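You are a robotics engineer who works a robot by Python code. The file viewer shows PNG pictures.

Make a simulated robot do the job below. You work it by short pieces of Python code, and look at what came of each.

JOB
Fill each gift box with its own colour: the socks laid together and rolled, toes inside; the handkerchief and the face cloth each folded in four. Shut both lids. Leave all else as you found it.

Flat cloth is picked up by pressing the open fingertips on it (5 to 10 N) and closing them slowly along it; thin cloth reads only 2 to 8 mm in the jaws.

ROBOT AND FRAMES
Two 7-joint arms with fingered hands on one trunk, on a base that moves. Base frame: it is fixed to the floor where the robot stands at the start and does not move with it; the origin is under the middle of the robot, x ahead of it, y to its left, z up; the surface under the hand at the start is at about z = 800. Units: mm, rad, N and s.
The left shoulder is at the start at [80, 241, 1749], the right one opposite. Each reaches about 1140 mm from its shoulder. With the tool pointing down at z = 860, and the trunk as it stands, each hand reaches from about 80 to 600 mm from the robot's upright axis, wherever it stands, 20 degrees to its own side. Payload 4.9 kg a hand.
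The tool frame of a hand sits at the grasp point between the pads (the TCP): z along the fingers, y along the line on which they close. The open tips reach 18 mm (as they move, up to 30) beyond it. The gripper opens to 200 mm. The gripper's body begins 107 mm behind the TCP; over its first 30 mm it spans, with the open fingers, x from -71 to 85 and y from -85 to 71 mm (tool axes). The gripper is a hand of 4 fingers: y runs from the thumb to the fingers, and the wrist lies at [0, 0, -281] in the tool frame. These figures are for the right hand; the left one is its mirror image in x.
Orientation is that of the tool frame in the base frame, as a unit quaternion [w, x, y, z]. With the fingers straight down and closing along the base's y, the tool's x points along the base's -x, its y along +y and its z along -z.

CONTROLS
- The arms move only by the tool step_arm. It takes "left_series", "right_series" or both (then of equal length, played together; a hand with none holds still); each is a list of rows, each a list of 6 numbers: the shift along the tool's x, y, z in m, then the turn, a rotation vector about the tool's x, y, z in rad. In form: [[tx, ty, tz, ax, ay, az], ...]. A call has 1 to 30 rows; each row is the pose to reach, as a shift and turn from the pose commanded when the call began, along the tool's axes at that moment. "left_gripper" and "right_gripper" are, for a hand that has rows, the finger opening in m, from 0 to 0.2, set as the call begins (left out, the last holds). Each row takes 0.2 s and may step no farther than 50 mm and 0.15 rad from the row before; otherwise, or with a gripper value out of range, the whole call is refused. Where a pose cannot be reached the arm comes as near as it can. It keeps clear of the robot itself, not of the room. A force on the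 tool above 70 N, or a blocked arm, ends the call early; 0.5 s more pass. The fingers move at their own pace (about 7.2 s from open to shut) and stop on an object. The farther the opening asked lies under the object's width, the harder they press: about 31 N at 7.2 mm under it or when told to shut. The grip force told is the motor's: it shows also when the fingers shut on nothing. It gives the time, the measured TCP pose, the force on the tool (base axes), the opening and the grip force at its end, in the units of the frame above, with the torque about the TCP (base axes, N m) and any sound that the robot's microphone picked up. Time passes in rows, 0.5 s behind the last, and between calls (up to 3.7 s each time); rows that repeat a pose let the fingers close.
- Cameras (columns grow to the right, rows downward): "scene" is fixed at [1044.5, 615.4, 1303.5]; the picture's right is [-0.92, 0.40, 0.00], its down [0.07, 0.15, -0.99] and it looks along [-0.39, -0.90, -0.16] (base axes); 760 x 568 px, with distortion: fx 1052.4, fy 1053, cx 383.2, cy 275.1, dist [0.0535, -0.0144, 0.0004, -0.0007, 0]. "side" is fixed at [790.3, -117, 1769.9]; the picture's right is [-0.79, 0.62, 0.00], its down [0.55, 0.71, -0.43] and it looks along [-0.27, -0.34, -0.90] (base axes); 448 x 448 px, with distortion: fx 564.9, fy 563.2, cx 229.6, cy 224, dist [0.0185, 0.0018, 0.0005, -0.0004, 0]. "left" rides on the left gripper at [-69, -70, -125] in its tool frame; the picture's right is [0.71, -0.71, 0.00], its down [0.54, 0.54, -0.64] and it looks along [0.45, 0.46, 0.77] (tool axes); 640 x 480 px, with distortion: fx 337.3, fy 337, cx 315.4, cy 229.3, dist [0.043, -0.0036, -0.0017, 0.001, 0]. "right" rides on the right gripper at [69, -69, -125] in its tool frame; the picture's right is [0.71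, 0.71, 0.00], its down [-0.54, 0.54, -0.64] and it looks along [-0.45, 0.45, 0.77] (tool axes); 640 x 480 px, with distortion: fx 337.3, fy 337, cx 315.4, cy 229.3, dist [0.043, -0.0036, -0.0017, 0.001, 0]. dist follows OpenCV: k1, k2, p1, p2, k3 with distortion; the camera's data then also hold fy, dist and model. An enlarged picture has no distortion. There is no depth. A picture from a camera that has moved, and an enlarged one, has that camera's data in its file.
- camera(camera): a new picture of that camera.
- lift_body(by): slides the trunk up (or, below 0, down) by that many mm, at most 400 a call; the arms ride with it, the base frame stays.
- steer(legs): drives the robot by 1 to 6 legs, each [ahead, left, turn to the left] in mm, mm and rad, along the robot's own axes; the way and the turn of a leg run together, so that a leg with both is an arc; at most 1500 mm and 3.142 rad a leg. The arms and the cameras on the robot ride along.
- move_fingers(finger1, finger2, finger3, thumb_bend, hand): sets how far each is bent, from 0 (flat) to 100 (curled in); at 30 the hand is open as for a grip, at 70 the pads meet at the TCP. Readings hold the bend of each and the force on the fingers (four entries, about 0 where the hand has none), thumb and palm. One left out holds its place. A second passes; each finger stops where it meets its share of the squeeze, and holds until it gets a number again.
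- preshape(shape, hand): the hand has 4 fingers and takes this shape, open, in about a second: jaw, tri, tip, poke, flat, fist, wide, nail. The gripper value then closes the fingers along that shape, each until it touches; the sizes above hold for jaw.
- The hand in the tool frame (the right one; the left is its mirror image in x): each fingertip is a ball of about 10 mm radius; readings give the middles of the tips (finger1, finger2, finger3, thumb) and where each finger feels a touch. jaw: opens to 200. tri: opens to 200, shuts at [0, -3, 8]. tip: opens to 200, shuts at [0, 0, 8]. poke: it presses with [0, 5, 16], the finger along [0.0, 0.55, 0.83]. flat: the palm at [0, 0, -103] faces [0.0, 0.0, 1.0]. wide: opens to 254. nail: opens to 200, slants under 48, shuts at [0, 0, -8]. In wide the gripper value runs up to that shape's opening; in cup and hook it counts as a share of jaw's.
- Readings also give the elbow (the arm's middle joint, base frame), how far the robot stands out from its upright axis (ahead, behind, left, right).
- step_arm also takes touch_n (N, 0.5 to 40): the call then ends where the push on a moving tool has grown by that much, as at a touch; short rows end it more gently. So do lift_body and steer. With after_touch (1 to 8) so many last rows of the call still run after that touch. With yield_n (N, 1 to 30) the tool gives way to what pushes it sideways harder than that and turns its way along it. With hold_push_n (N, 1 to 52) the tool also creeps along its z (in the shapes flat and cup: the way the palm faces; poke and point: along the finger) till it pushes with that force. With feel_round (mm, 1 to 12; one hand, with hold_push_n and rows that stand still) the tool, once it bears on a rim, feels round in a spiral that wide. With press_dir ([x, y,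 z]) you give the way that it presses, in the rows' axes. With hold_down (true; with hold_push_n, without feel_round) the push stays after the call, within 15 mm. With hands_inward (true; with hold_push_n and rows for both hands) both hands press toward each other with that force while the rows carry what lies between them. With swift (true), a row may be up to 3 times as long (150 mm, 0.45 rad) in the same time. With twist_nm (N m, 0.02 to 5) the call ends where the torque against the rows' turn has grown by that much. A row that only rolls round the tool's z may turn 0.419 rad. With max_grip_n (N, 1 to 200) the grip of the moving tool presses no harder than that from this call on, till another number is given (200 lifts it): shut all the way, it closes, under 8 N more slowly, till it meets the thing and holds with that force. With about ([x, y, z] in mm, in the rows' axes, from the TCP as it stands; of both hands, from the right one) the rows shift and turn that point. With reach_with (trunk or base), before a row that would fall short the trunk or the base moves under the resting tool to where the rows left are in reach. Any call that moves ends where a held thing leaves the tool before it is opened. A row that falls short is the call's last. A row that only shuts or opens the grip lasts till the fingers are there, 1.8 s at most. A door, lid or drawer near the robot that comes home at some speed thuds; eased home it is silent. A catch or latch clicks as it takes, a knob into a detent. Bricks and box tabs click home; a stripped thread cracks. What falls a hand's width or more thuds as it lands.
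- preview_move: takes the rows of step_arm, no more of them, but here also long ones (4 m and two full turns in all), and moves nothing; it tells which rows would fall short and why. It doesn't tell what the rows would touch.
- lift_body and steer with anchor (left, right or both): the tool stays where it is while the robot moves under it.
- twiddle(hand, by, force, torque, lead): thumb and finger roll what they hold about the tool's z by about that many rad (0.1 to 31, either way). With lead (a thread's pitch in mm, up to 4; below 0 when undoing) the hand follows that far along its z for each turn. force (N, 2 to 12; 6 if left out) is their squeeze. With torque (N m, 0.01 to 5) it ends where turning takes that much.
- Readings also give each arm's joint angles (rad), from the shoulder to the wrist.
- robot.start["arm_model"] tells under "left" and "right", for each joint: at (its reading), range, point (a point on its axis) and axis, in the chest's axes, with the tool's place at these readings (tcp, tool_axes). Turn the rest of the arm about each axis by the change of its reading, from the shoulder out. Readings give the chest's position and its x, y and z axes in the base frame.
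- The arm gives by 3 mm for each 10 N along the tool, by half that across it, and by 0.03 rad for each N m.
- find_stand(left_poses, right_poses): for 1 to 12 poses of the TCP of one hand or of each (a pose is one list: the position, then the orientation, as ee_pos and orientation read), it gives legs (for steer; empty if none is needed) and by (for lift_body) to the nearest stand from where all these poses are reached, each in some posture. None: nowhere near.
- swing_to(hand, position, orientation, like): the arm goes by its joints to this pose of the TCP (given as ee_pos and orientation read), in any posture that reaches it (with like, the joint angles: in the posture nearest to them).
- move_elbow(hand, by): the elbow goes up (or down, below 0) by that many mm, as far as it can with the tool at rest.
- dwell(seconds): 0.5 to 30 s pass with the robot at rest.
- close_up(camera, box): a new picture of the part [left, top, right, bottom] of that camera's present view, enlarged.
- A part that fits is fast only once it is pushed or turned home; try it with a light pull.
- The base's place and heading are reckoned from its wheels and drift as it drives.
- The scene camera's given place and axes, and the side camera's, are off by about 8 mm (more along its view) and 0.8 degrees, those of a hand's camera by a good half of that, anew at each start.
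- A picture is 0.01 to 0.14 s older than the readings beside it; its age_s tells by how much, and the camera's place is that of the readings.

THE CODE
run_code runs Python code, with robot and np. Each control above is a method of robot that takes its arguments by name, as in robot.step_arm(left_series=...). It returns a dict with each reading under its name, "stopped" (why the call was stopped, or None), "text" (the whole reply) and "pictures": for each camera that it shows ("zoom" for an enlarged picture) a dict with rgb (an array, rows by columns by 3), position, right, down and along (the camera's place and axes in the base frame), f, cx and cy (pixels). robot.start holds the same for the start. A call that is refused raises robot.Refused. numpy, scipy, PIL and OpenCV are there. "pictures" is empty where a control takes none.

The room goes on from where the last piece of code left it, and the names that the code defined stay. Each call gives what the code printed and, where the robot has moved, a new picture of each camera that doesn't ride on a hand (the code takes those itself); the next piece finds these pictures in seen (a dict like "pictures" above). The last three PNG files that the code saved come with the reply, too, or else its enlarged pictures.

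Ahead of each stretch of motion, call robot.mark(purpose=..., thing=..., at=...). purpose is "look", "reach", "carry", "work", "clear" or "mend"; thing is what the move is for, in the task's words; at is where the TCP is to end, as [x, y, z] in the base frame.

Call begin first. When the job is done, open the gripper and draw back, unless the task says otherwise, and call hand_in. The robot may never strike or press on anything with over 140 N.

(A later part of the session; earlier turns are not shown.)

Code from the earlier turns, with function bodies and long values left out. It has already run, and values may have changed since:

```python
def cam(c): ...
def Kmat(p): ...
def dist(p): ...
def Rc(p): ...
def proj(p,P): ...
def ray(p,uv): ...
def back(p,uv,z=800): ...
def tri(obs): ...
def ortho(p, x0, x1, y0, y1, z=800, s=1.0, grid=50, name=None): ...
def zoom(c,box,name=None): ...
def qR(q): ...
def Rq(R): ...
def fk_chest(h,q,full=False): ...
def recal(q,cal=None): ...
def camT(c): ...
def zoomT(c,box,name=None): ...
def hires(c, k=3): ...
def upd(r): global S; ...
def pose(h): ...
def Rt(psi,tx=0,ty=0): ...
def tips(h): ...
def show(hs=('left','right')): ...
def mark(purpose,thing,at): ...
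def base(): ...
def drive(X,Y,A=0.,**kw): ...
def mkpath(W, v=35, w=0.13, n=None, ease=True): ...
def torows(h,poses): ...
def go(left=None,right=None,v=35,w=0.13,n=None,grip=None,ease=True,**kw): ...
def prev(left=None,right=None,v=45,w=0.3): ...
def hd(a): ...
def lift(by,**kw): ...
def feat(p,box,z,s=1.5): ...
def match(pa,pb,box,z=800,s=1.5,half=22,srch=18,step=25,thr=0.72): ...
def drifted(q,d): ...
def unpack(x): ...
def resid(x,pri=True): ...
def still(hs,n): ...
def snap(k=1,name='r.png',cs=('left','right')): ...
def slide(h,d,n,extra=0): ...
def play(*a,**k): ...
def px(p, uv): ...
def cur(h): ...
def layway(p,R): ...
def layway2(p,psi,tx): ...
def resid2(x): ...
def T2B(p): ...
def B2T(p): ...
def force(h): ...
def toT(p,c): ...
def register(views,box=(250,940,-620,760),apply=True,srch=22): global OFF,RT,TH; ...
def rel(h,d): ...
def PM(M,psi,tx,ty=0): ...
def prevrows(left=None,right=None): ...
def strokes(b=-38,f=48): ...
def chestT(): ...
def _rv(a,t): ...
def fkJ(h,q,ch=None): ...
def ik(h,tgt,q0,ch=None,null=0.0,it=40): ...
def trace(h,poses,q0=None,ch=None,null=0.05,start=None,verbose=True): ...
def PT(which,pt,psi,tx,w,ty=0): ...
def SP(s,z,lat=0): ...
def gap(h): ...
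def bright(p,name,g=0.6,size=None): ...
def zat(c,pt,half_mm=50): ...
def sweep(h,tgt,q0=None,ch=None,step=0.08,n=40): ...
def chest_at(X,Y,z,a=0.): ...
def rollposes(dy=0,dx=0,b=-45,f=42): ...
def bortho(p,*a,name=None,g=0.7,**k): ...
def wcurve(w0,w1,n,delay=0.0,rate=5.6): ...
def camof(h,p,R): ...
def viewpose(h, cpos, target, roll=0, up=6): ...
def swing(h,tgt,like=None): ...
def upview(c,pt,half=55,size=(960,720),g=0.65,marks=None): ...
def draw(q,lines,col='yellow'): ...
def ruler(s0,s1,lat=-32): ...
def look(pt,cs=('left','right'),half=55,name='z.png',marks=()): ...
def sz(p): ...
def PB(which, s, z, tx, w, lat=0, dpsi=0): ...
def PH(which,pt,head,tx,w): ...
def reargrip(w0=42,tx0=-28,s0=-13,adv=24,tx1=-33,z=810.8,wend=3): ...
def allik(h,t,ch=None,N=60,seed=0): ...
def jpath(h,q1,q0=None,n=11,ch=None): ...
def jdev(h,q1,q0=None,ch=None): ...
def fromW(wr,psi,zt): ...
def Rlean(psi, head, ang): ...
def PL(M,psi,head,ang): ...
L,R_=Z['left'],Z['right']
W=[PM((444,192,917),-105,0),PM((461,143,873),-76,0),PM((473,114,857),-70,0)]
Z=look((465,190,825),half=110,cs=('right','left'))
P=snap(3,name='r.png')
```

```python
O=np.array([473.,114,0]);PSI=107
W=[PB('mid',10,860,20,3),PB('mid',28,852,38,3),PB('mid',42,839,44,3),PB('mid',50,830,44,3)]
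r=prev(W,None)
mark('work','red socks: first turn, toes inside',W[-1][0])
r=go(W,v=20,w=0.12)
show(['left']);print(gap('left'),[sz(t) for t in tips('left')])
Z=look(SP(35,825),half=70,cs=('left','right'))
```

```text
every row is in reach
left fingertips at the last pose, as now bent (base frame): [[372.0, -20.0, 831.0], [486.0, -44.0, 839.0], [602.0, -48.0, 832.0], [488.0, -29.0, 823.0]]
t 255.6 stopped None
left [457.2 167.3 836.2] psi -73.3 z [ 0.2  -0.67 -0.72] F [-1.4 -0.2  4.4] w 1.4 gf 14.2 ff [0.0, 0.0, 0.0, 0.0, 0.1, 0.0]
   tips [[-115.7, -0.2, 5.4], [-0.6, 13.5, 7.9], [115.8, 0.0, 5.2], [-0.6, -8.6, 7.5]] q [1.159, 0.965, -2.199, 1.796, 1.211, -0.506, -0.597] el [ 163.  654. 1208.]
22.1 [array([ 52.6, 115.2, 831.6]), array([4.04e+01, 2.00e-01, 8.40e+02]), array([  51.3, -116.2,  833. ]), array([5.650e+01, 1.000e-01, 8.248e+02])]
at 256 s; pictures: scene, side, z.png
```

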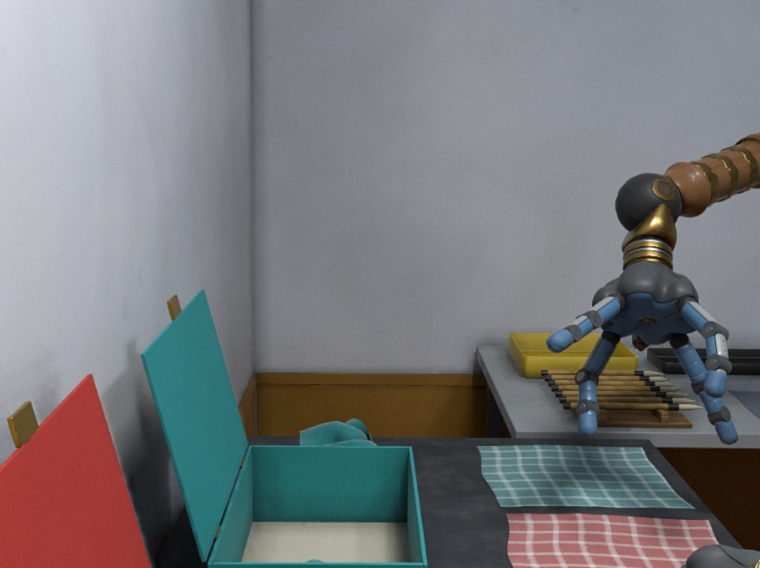

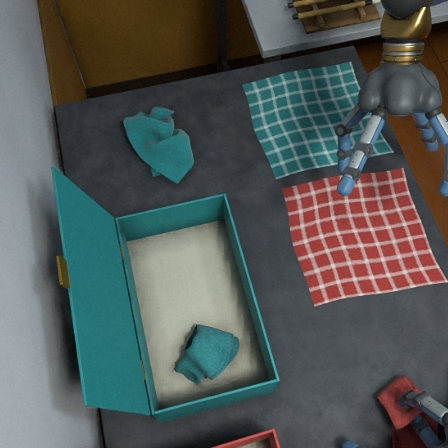

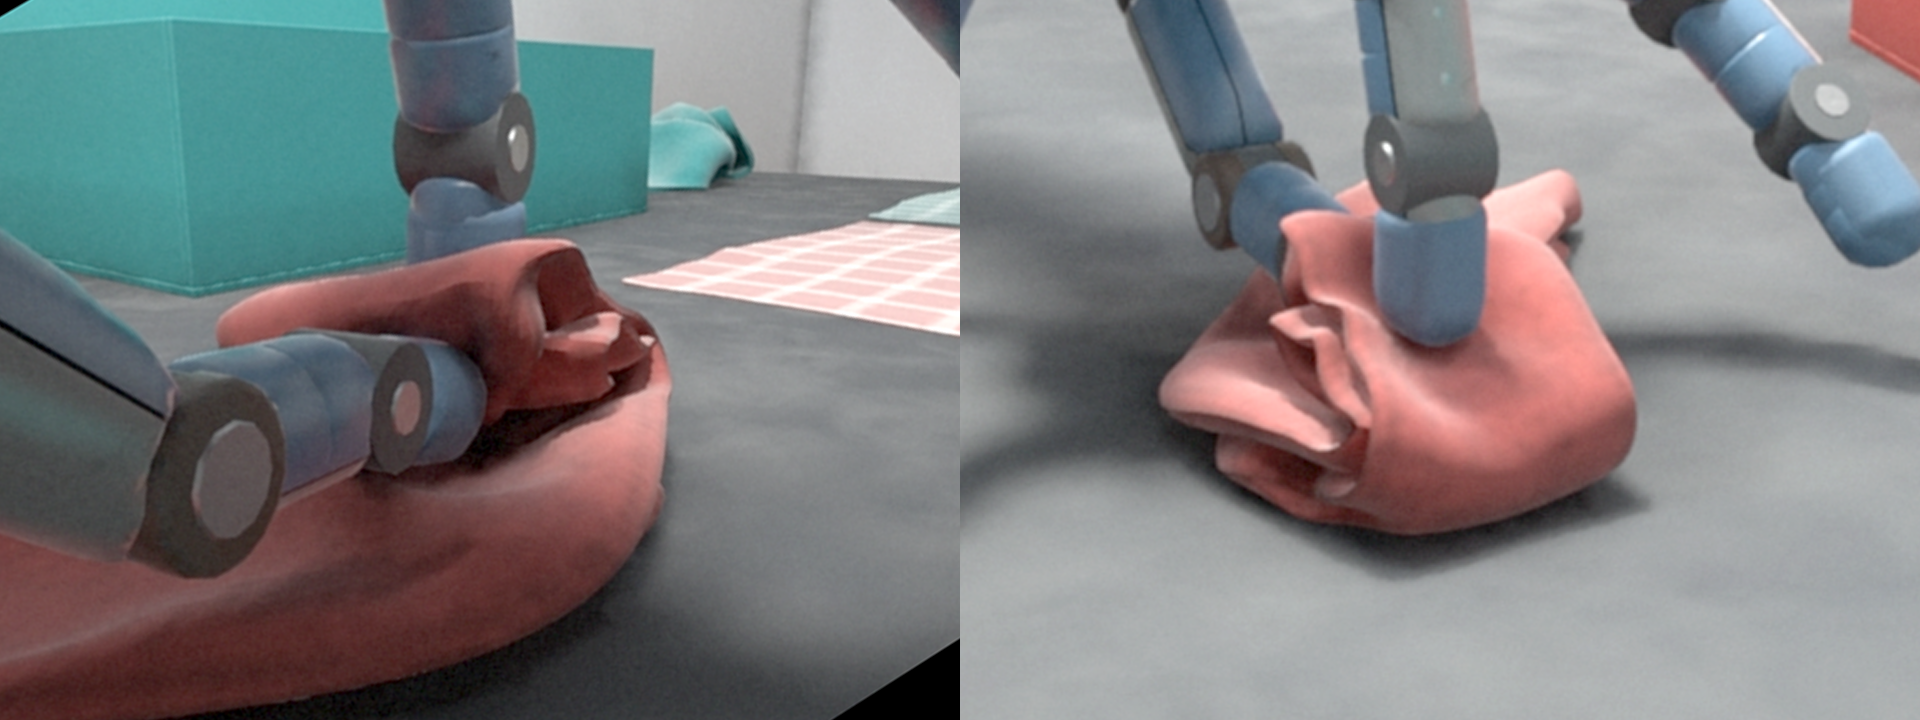

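```python
def release(s0,z0,ds=11,dz=-11,t0=44,t1=10,w1=32,n=8,lat=0):
    return [PB('back',s0+ds*(i+1)/n,z0+dz*(i+1)/n,t0+(t1-t0)*(i+1)/n,min(w1,3+5.0*(i+1)),lat=lat) for i in range(n)]
rows=release(40.5,838.5)
mark('work','red socks: press the turn and let go',rows[-1][0])
r=play({'left':rows},grip={'left':32})
print([sz(t) for t in tips('left')],force('left'))
r=go([PB('back',48,850,2,34),PB('back',5,872,-15,40)],v=22,grip={'left':40})
show(['left'])
Z=look(SP(40,820),half=75,cs=('left','right'))
```

```text
[array([ 78.2, 134.3, 832.6]), array([ 5.730e+01, -5.000e-01,  8.291e+02]), array([  78.4, -131.5,  832.6]), array([ 98.9,  -1. , 820.3])] [-1.39129079 -0.06565014  1.5       ]
t 259.6 stopped None
left [463.1 144.3 887.9] psi -73.0 z [-0.07  0.25 -0.97] F [-0.6  1.3 -0.7] w 38.9 gf 0.1 ff [0.0, 0.0, 0.0, 0.0, 0.0, 0.1]
   tips [[-145.7, 0.4, -12.7], [0.2, 28.8, 7.4], [144.6, -0.1, -11.3], [-0.1, -28.9, 7.5]] q [0.403, 1.105, -1.866, 1.66, 1.091, -1.609, 0.108] el [ 369.  461. 1271.]
at 260 s; pictures: scene, side, z.png
```

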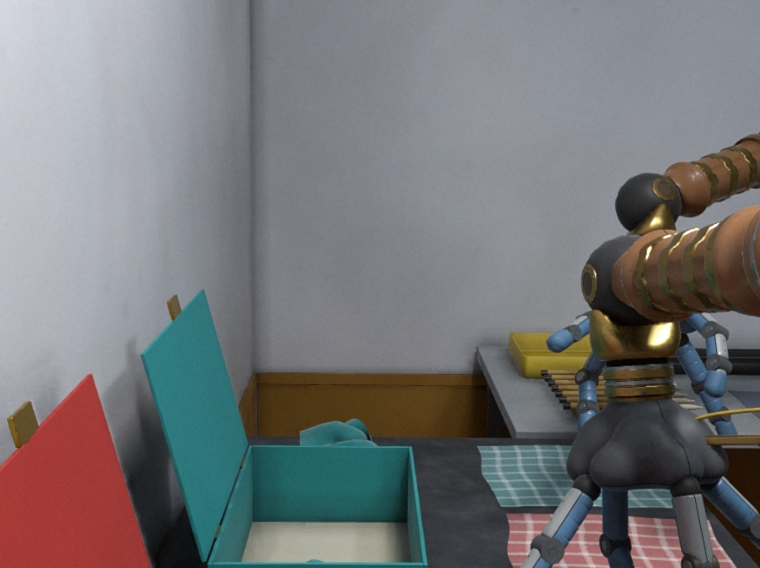

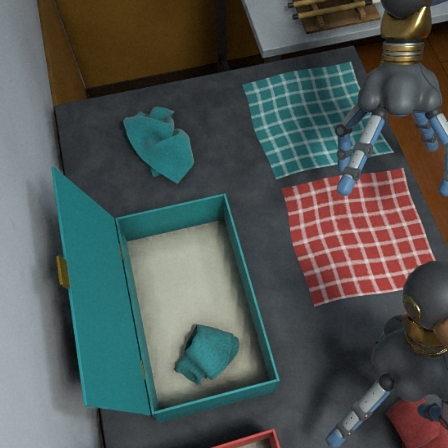

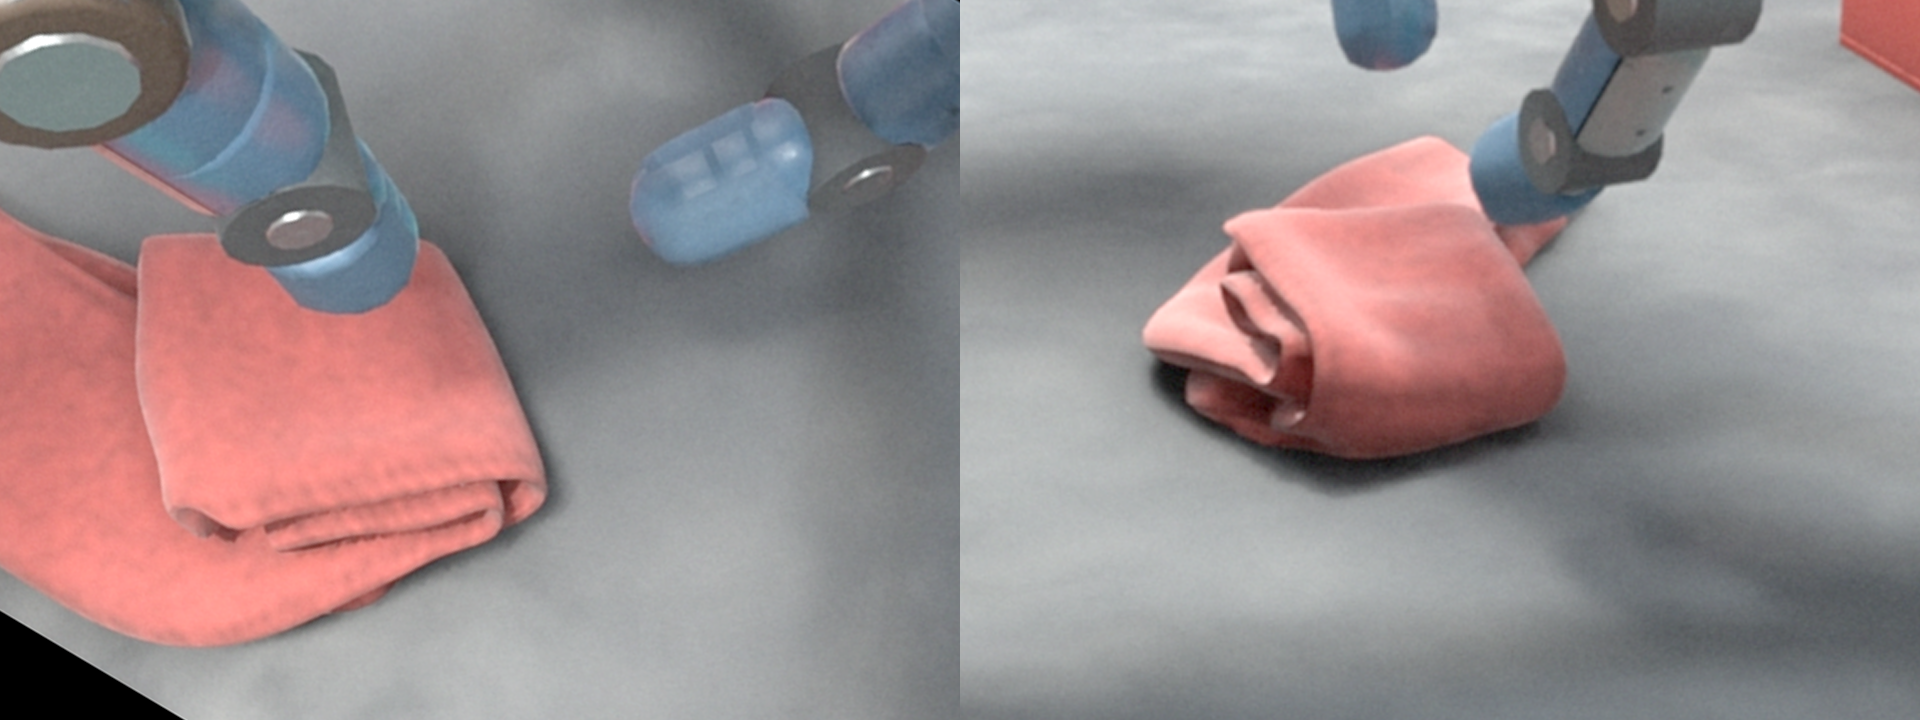

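```python
L,R_=Z['left'],Z['right']
print('front -X corner',tri([(L,(172,508)),(R_,(268,228))]))
print('rear -X top',tri([(L,(535,482)),(R_,(352,350))]))
for uv,z in [((145,240),838),((172,508),838),((435,248),822),((545,490),822),((200,645),810)]: print(uv,back(L,uv,z).round(1),sz(back(L,uv,z)[0]))
for uv in [(400,457),(570,420)]: print('R',back(R_,uv,803).round())
P=snap(3,name='r.png');a=bortho(P['left'],380,580,60,400,z=820,s=3,grid=25,name='o.png')
```

```text
front -X corner (array([425.1, 209.3, 833.5]), array([1.2, 1.2]))
rear -X top (array([433.2, 142. , 828. ]), array([0.1, 0.1]))
(145, 240) [[478.7 218.8 838. ]] [ 98.5 -36.1 838. ]
(172, 508) [[425.3 208.2 838. ]] [104.1  18.  838. ]
(435, 248) [[486.1 162.  822. ]] [ 42.1 -26.5 822. ]
(545, 490) [[433.2 139.5 822. ]] [ 36.   30.6 822. ]
(200, 645) [[404.4 206.9 810. ]] [109.   38.5 810. ]
R [[443. 144. 803.]]
R [[482. 157. 803.]]
at 260 s; pictures: r.png, o.png
```

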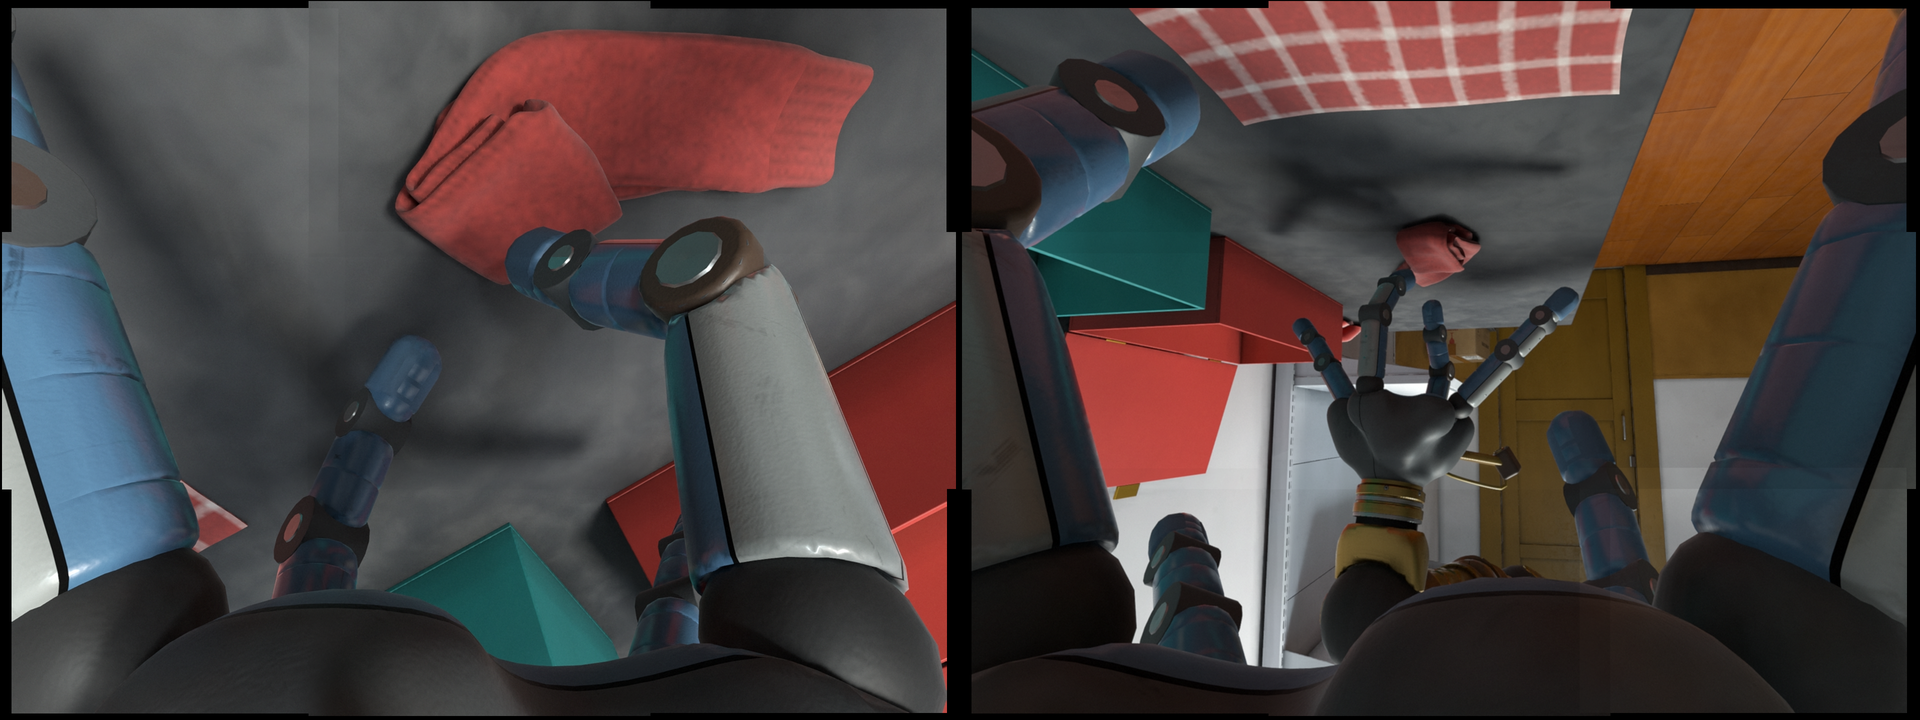

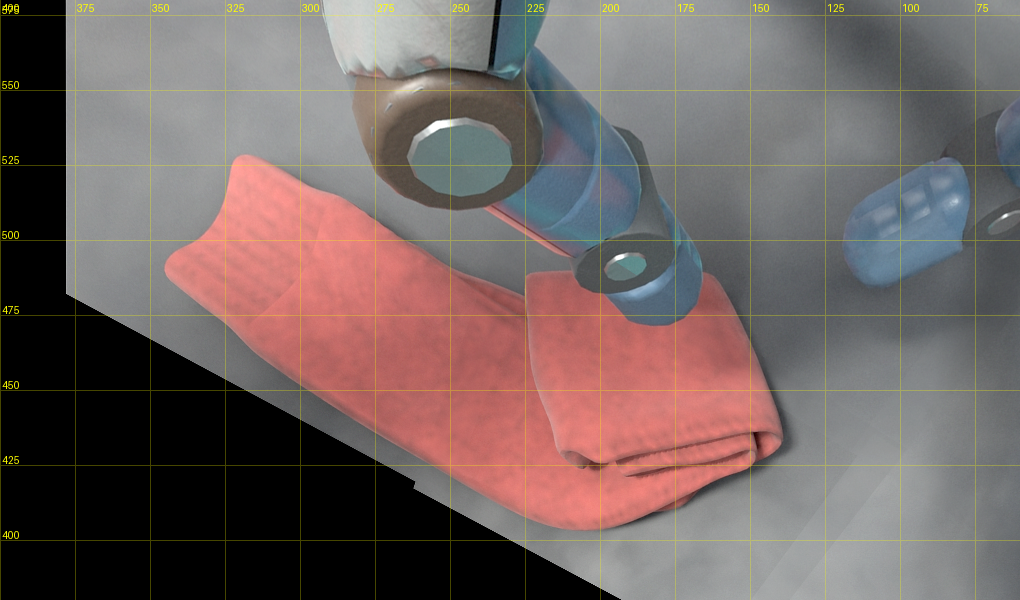

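```python
O=np.array([459.,151,0]);PSI=104
W=[PB('back',-16,835,-27,42),PB('back',-13,810.8,-28,42)]
r=prev(W+reargrip()[-1:],None)
mark('reach','red socks: rear of the roll',W[-1][0])
r=go(W,v=20,grip={'left':42})
print([sz(t) for t in tips('left')],force('left'))
r=play({'left':reargrip()},grip={'left':0})
show(['left']);print(gap('left'),[sz(t) for t in tips('left')])
Z=look(SP(30,820),half=75,cs=('left','right'))
```

```text
every row is in reach
left fingertips at the last pose, as now bent (base frame): [[341.0, -11.0, 834.0], [483.0, -49.0, 802.0], [627.0, -60.0, 834.0], [491.0, -1.0, 833.0]]
[array([  4.5, 144.9, 842.8]), array([-11.6,  -1. , 810.9]), array([   5.5, -145.4,  843.3]), array([ 41.4,  -0.9, 839.6])] [0.61537879 1.5815527  0.6       ]
t 263.3 stopped None
left [456.  166.1 825.1] psi -76.0 z [-0.12  0.53 -0.84] F [-1.2  1.   3.8] w 0.0 gf 14.2 ff [0.0, 0.0, 0.0, 0.1, 0.1, 0.0]
   tips [[-136.2, 0.4, -5.8], [-0.5, 11.1, 9.9], [133.6, -0.1, -2.7], [0.0, -10.7, 9.4]] q [0.18, 1.054, -1.934, 1.344, 1.112, -1.714, 0.037] el [ 374.  373. 1251.]
21.8 [array([ 11.8, 135.5, 828.6]), array([ 1.140e+01, -3.000e-01,  8.108e+02]), array([  14. , -134.3,  828.6]), array([ 2.94e+01, -7.00e-01,  8.23e+02])]
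at 264 s; pictures: scene, side, z.png
```

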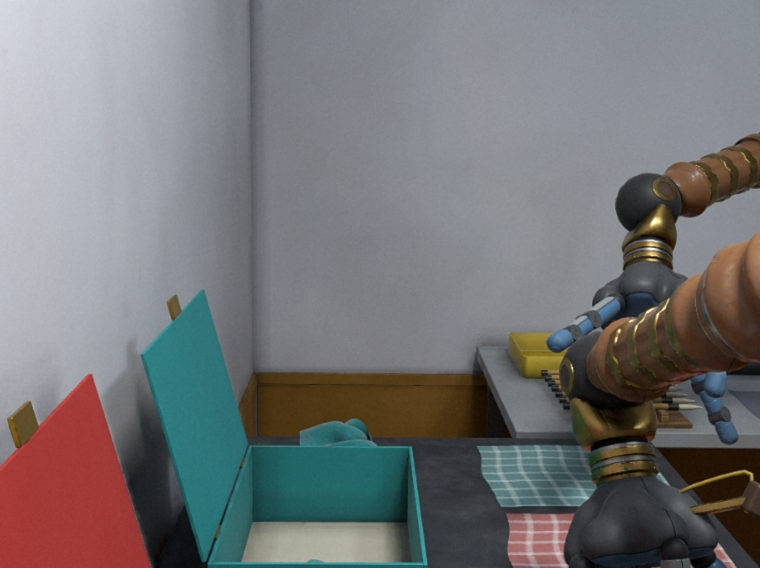

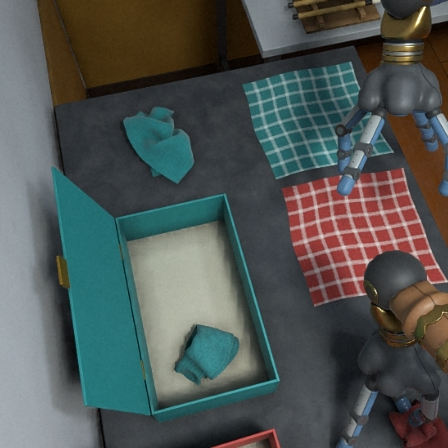

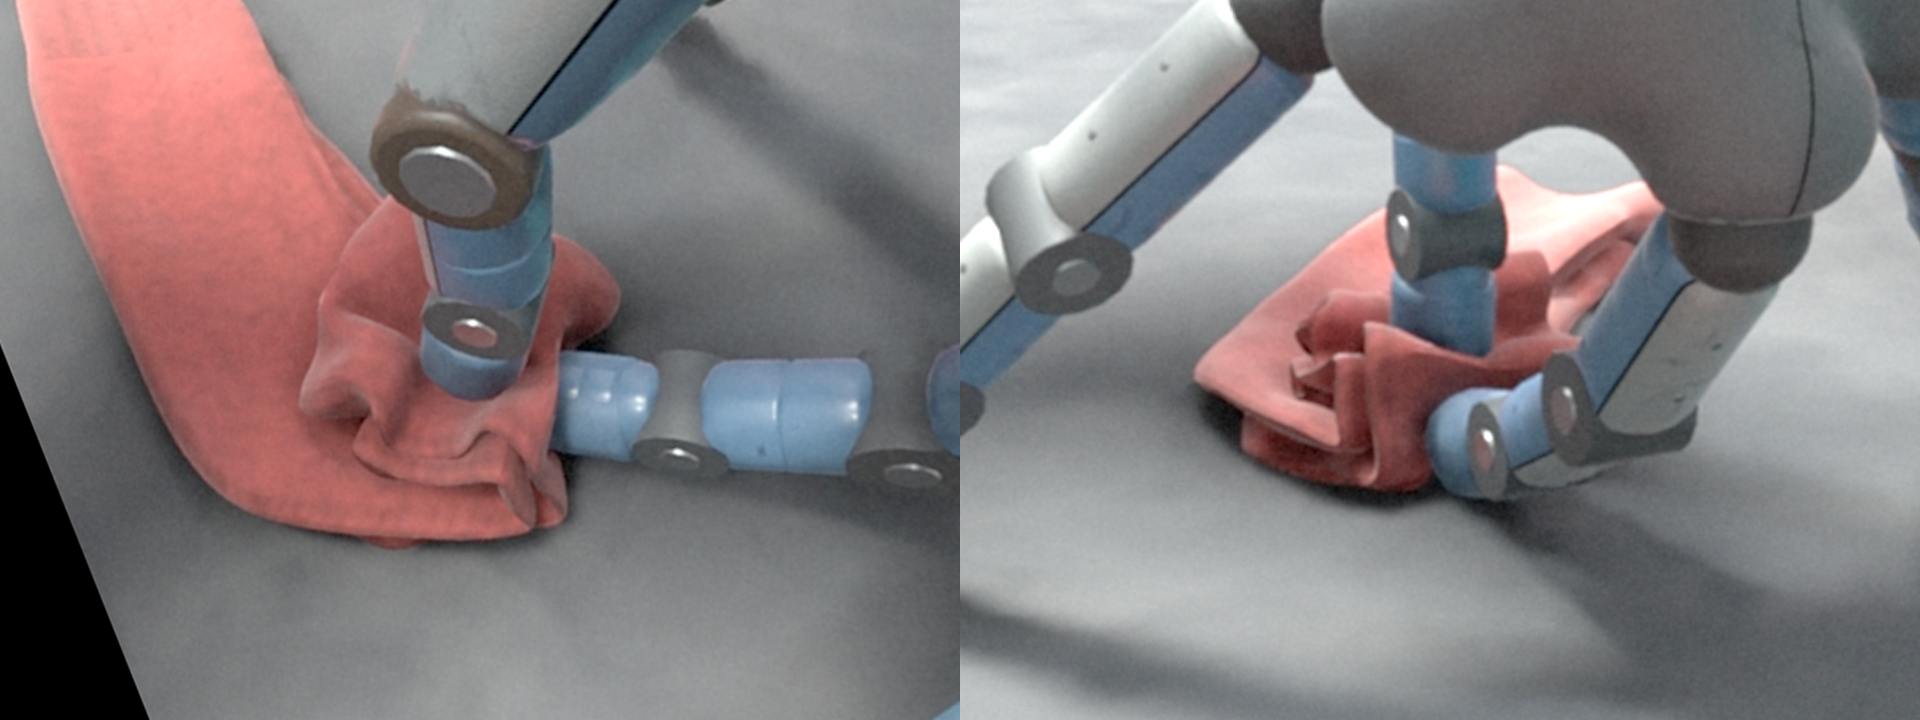

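```python
W=[PH('mid',(452,180,836),101,-15,3),PH('mid',(450,196,856),95,15,3),PH('mid',(449,211,867),88,45,3),PH('mid',(451,221,867),82,62,3),PH('mid',(455,233,862),78,61,3),PH('mid',(461,246,849),75,54,3),PH('mid',(467,260,836),73,45,3)]
r=prev(W,None)
mark('work','red socks: second turn of the roll',W[-1][0])
r=go(W,v=25,w=0.12)
show(['left']);print(gap('left'),tips('left').round())
Z=look((462,245,825),half=75)
```

```text
every row is in reach
left fingertips at the last pose, as now bent (base frame): [[442.0, 137.0, 840.0], [529.0, 44.0, 842.0], [634.0, -29.0, 841.0], [539.0, 56.0, 827.0]]
t 268.9 stopped None
left [470.1 265.7 842.3] psi -106.9 z [-0.2  -0.68 -0.7 ] F [ 0.9 -2.8  3.4] w 0.0 gf 13.4 ff [0.0, 0.0, 0.1, 0.0, 0.1, 0.0]
   tips [[-129.0, 0.4, -0.1], [1.1, 13.7, 11.7], [127.5, 0.2, 1.2], [0.0, -8.0, 9.3]] q [1.077, 0.967, -1.946, 1.445, 1.838, -1.087, -1.655] el [ 195.  641. 1216.]
21.9 [[347. 303. 842.]
 [466. 248. 844.]
 [592. 228. 842.]
 [470. 265. 830.]]
at 269 s; pictures: scene, side, z.png
```

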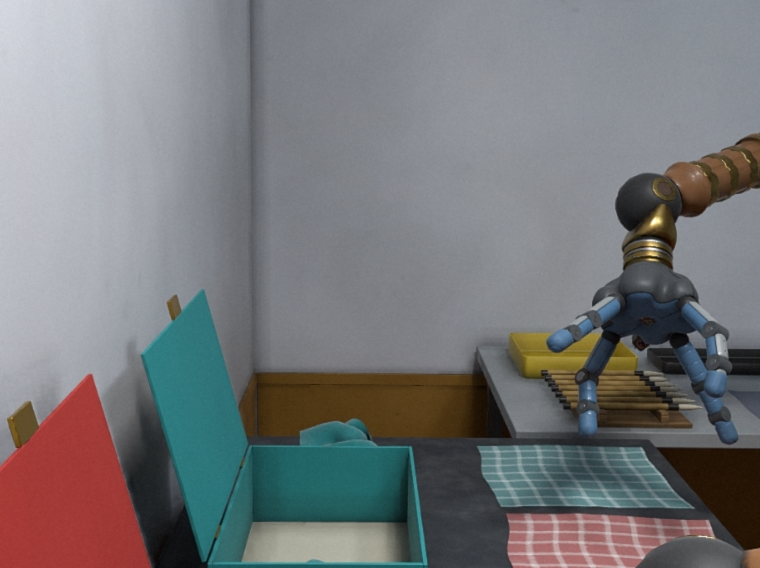

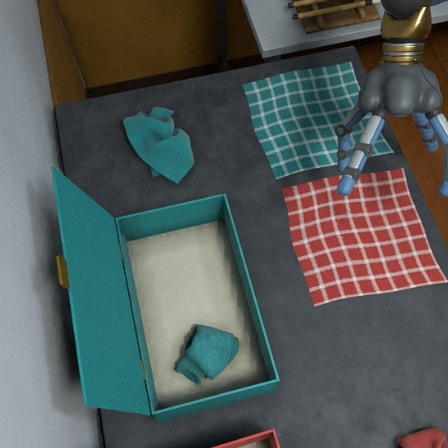

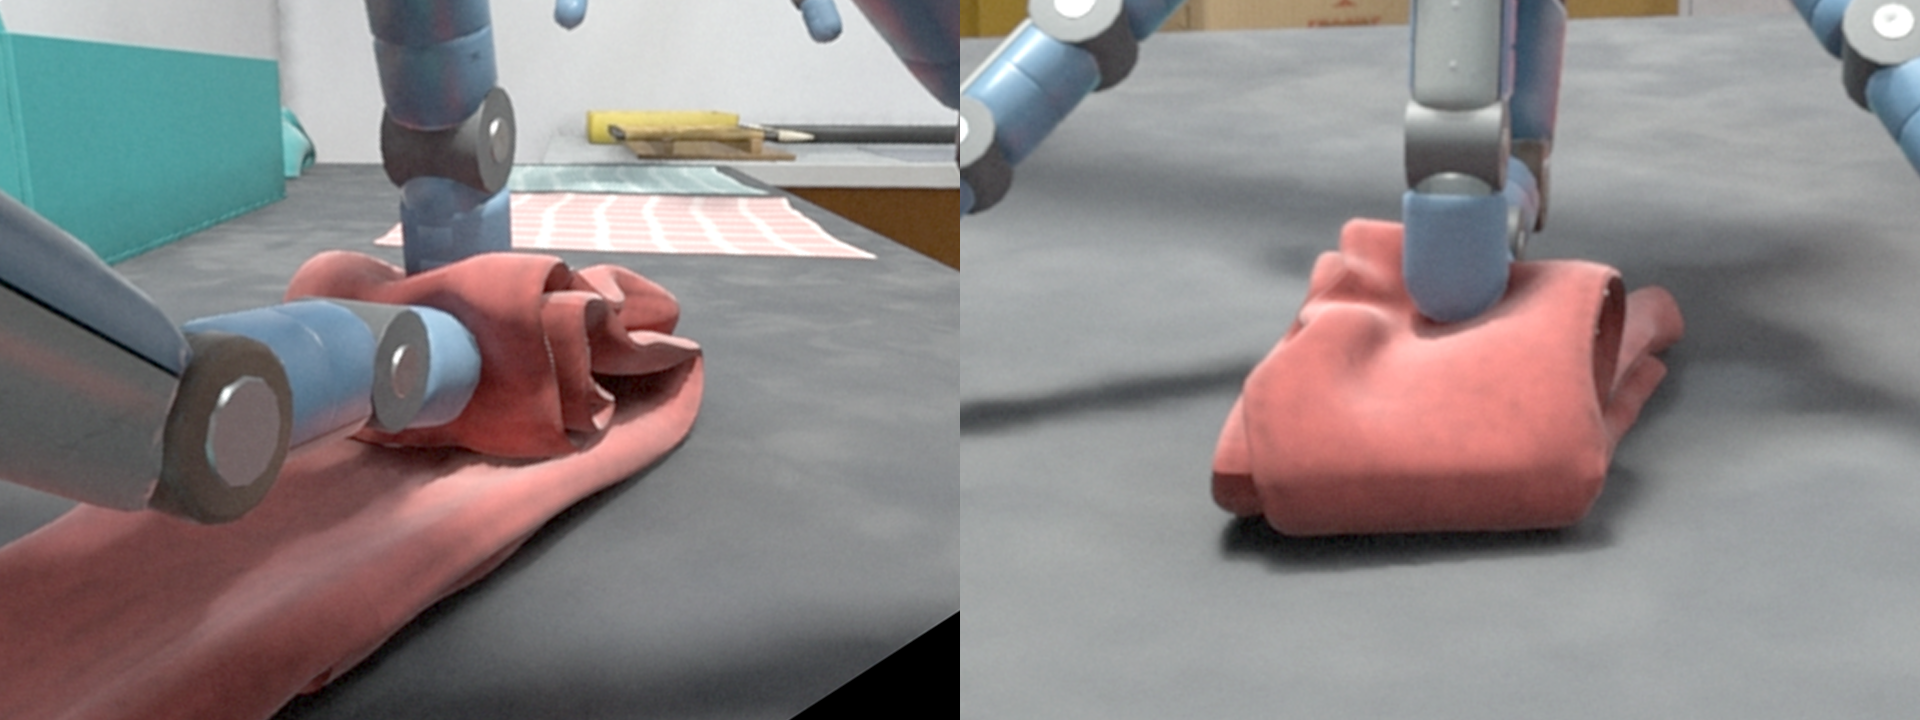

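```python
t=tips('left');O=np.array([t[1][0],t[1][1],0]);PSI=73
rows=release(2,844,ds=10,dz=-10,t0=45)
mark('work','red socks: press the turn and let go',rows[-1][0])
r=play({'left':rows},grip={'left':32})
print([sz(t) for t in tips('left')],force('left'))
r=go([PB('back',8,856,2,34),PB('back',-32,876,-15,40)],v=22,grip={'left':42})
show(['left'])
Z=look(SP(5,820),half=75,cs=('left','right'))
P=snap(3,name='r.png');a=bortho(P['left'],380,580,130,400,z=820,s=3,grid=25,name='o.png')
```

```text
[array([ 41.3, 145.6, 849.6]), array([ 1.350e+01, -8.000e-01,  8.337e+02]), array([  41.2, -139.6,  844.8]), array([ 6.350e+01, -1.000e-01,  8.247e+02])] [-0.58230583 -0.91154809  2.3       ]
t 272.7 stopped None
left [465.1 243.3 892.2] psi -107.1 z [ 0.08  0.25 -0.97] F [ 0.5  2.4 -1.5] w 42.1 gf 0.1 ff [0.0, 0.0, 0.0, 0.0, 0.0, 0.1]
   tips [[-146.2, 0.2, -13.1], [0.3, 30.5, 7.9], [145.6, -0.8, -12.7], [0.0, -30.6, 7.9]] q [0.572, 1.3, -2.114, 1.887, 1.004, -1.41, -0.356] el [ 368.  544. 1343.]
at 273 s; pictures: scene, side, z.png, r.png, o.png
```

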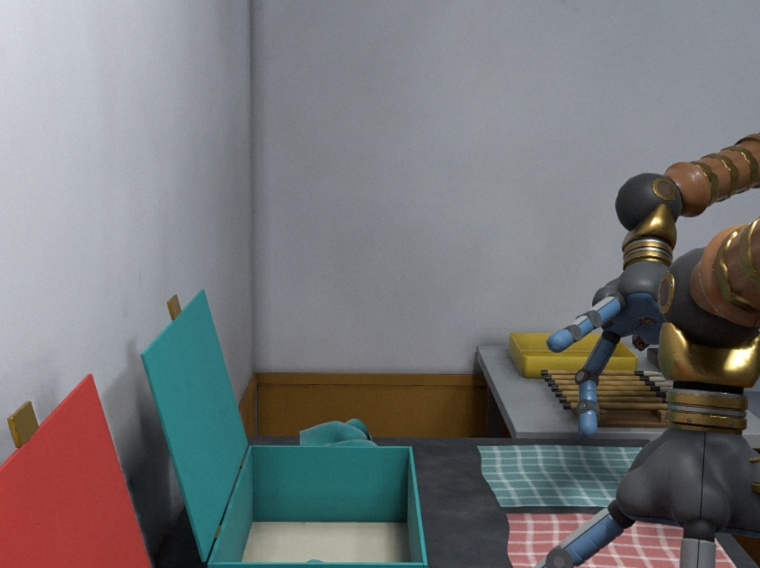

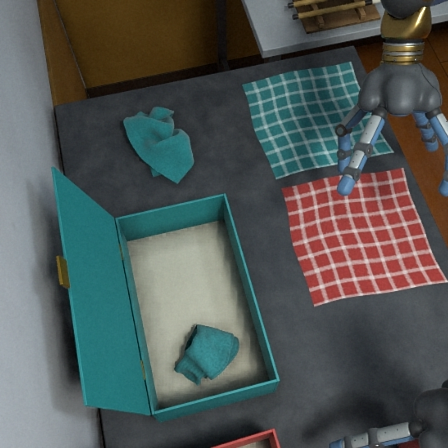

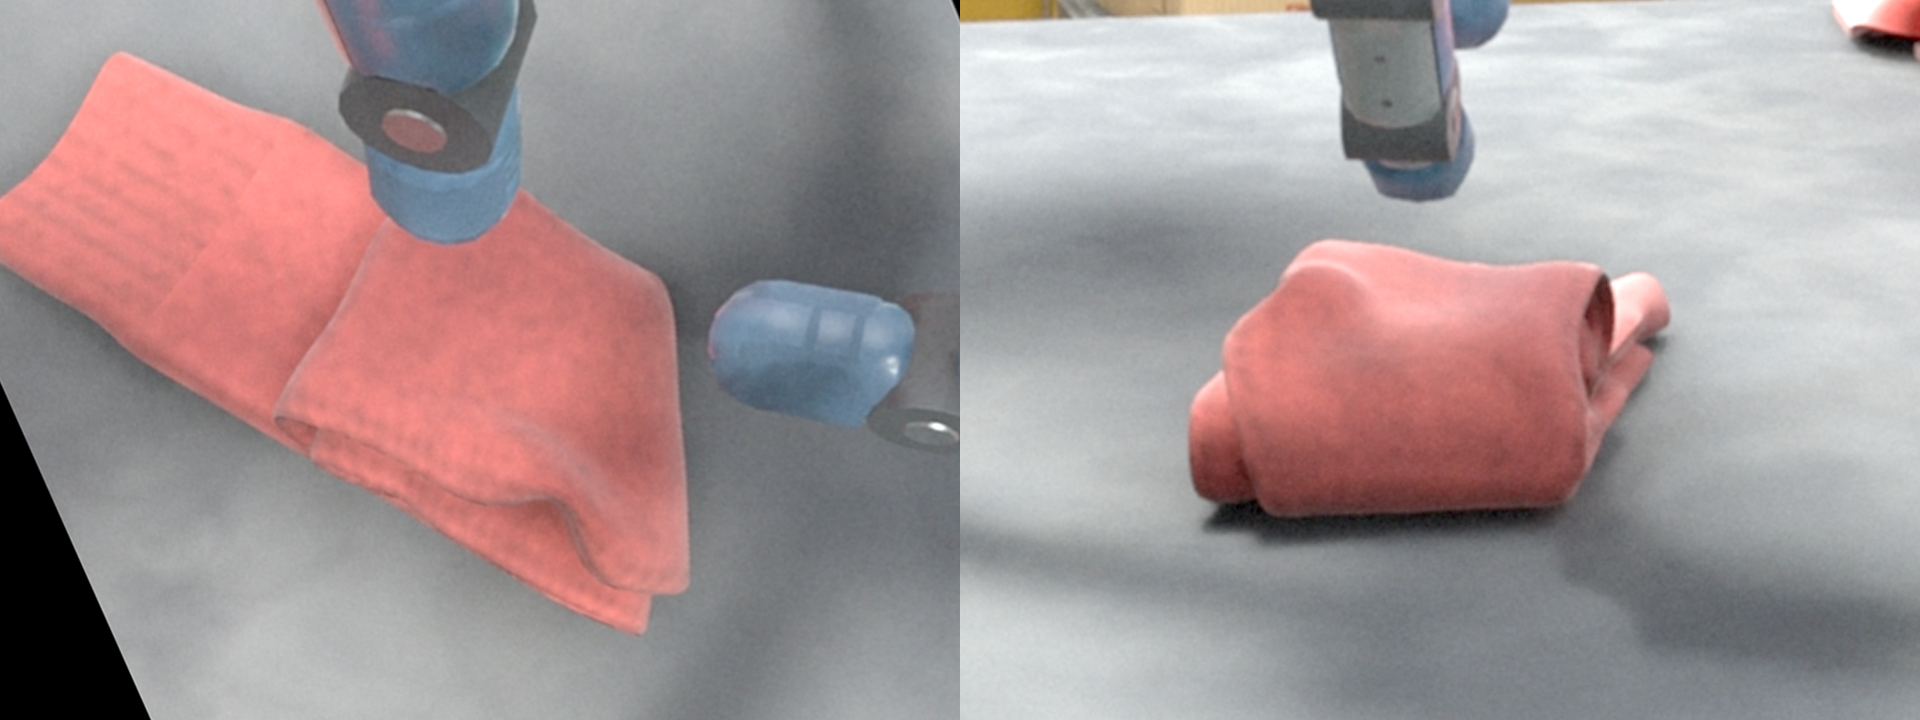

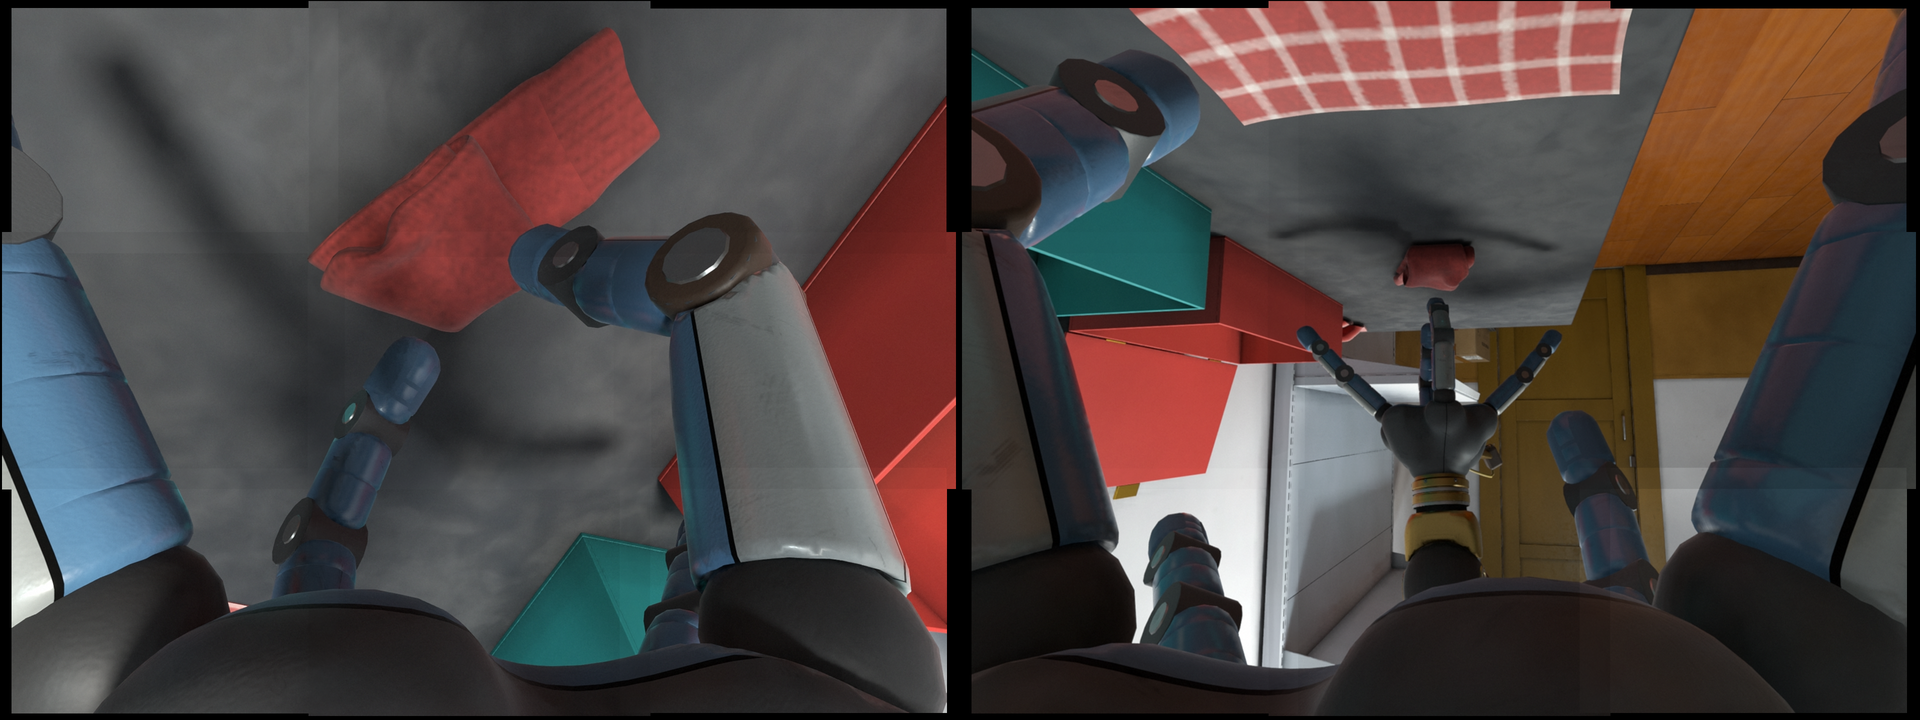

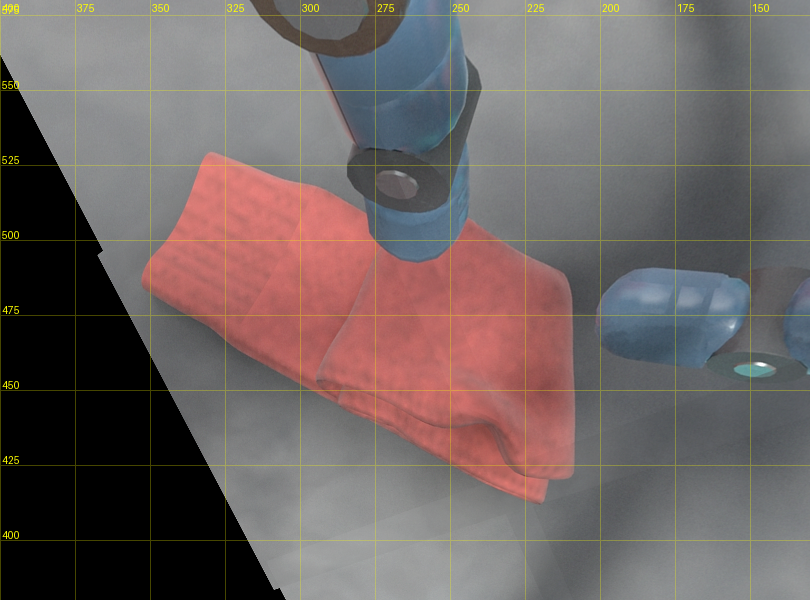

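```python
O=np.array([455.,210,0]);PSI=76
W=[PB('back',-17,838,-25,46),PB('back',-14,810.8,-27,46)]
rg=reargrip(w0=46,tx0=-27,s0=-14,adv=28)
r=prev(W+rg[-1:],None)
mark('reach','red socks: rear of the roll',W[-1][0])
r=go(W,v=20,grip={'left':46})
print([sz(t) for t in tips('left')],force('left'))
r=play({'left':rg},grip={'left':0})
show(['left']);print(gap('left'),tips('left').round())
Z=look(SP(40,820),half=75,cs=('left','right'))
```

```text
every row is in reach
left fingertips at the last pose, as now bent (base frame): [[396.0, 109.0, 834.0], [503.0, 9.0, 801.0], [627.0, -70.0, 836.0], [534.0, 49.0, 834.0]]
[array([  5.8, 145. , 844.2]), array([-14.5,  -1.5, 811.4]), array([   7. , -146.8,  845.3]), array([ 4.520e+01, -8.000e-01,  8.411e+02])] [-1.32130484  2.25923738 -1.        ]
t 276.5 stopped None
left [460.3 227.7 824.6] psi -104.1 z [ 0.14  0.52 -0.84] F [0.4 1.1 1.6] w 0.0 gf 13.7 ff [0.0, 1.4, 0.0, 0.1, 0.0, 0.0]
   tips [[-136.8, -0.5, -6.3], [-1.1, 9.0, 12.3], [135.4, -0.3, -5.5], [0.5, -14.7, 11.5]] q [0.293, 1.178, -2.183, 1.62, 0.944, -1.592, -0.192] el [ 388.  428. 1291.]
23.8 [[327. 258. 829.]
 [459. 227. 809.]
 [591. 192. 830.]
 [465. 246. 823.]]
at 277 s; pictures: scene, side, z.png
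```

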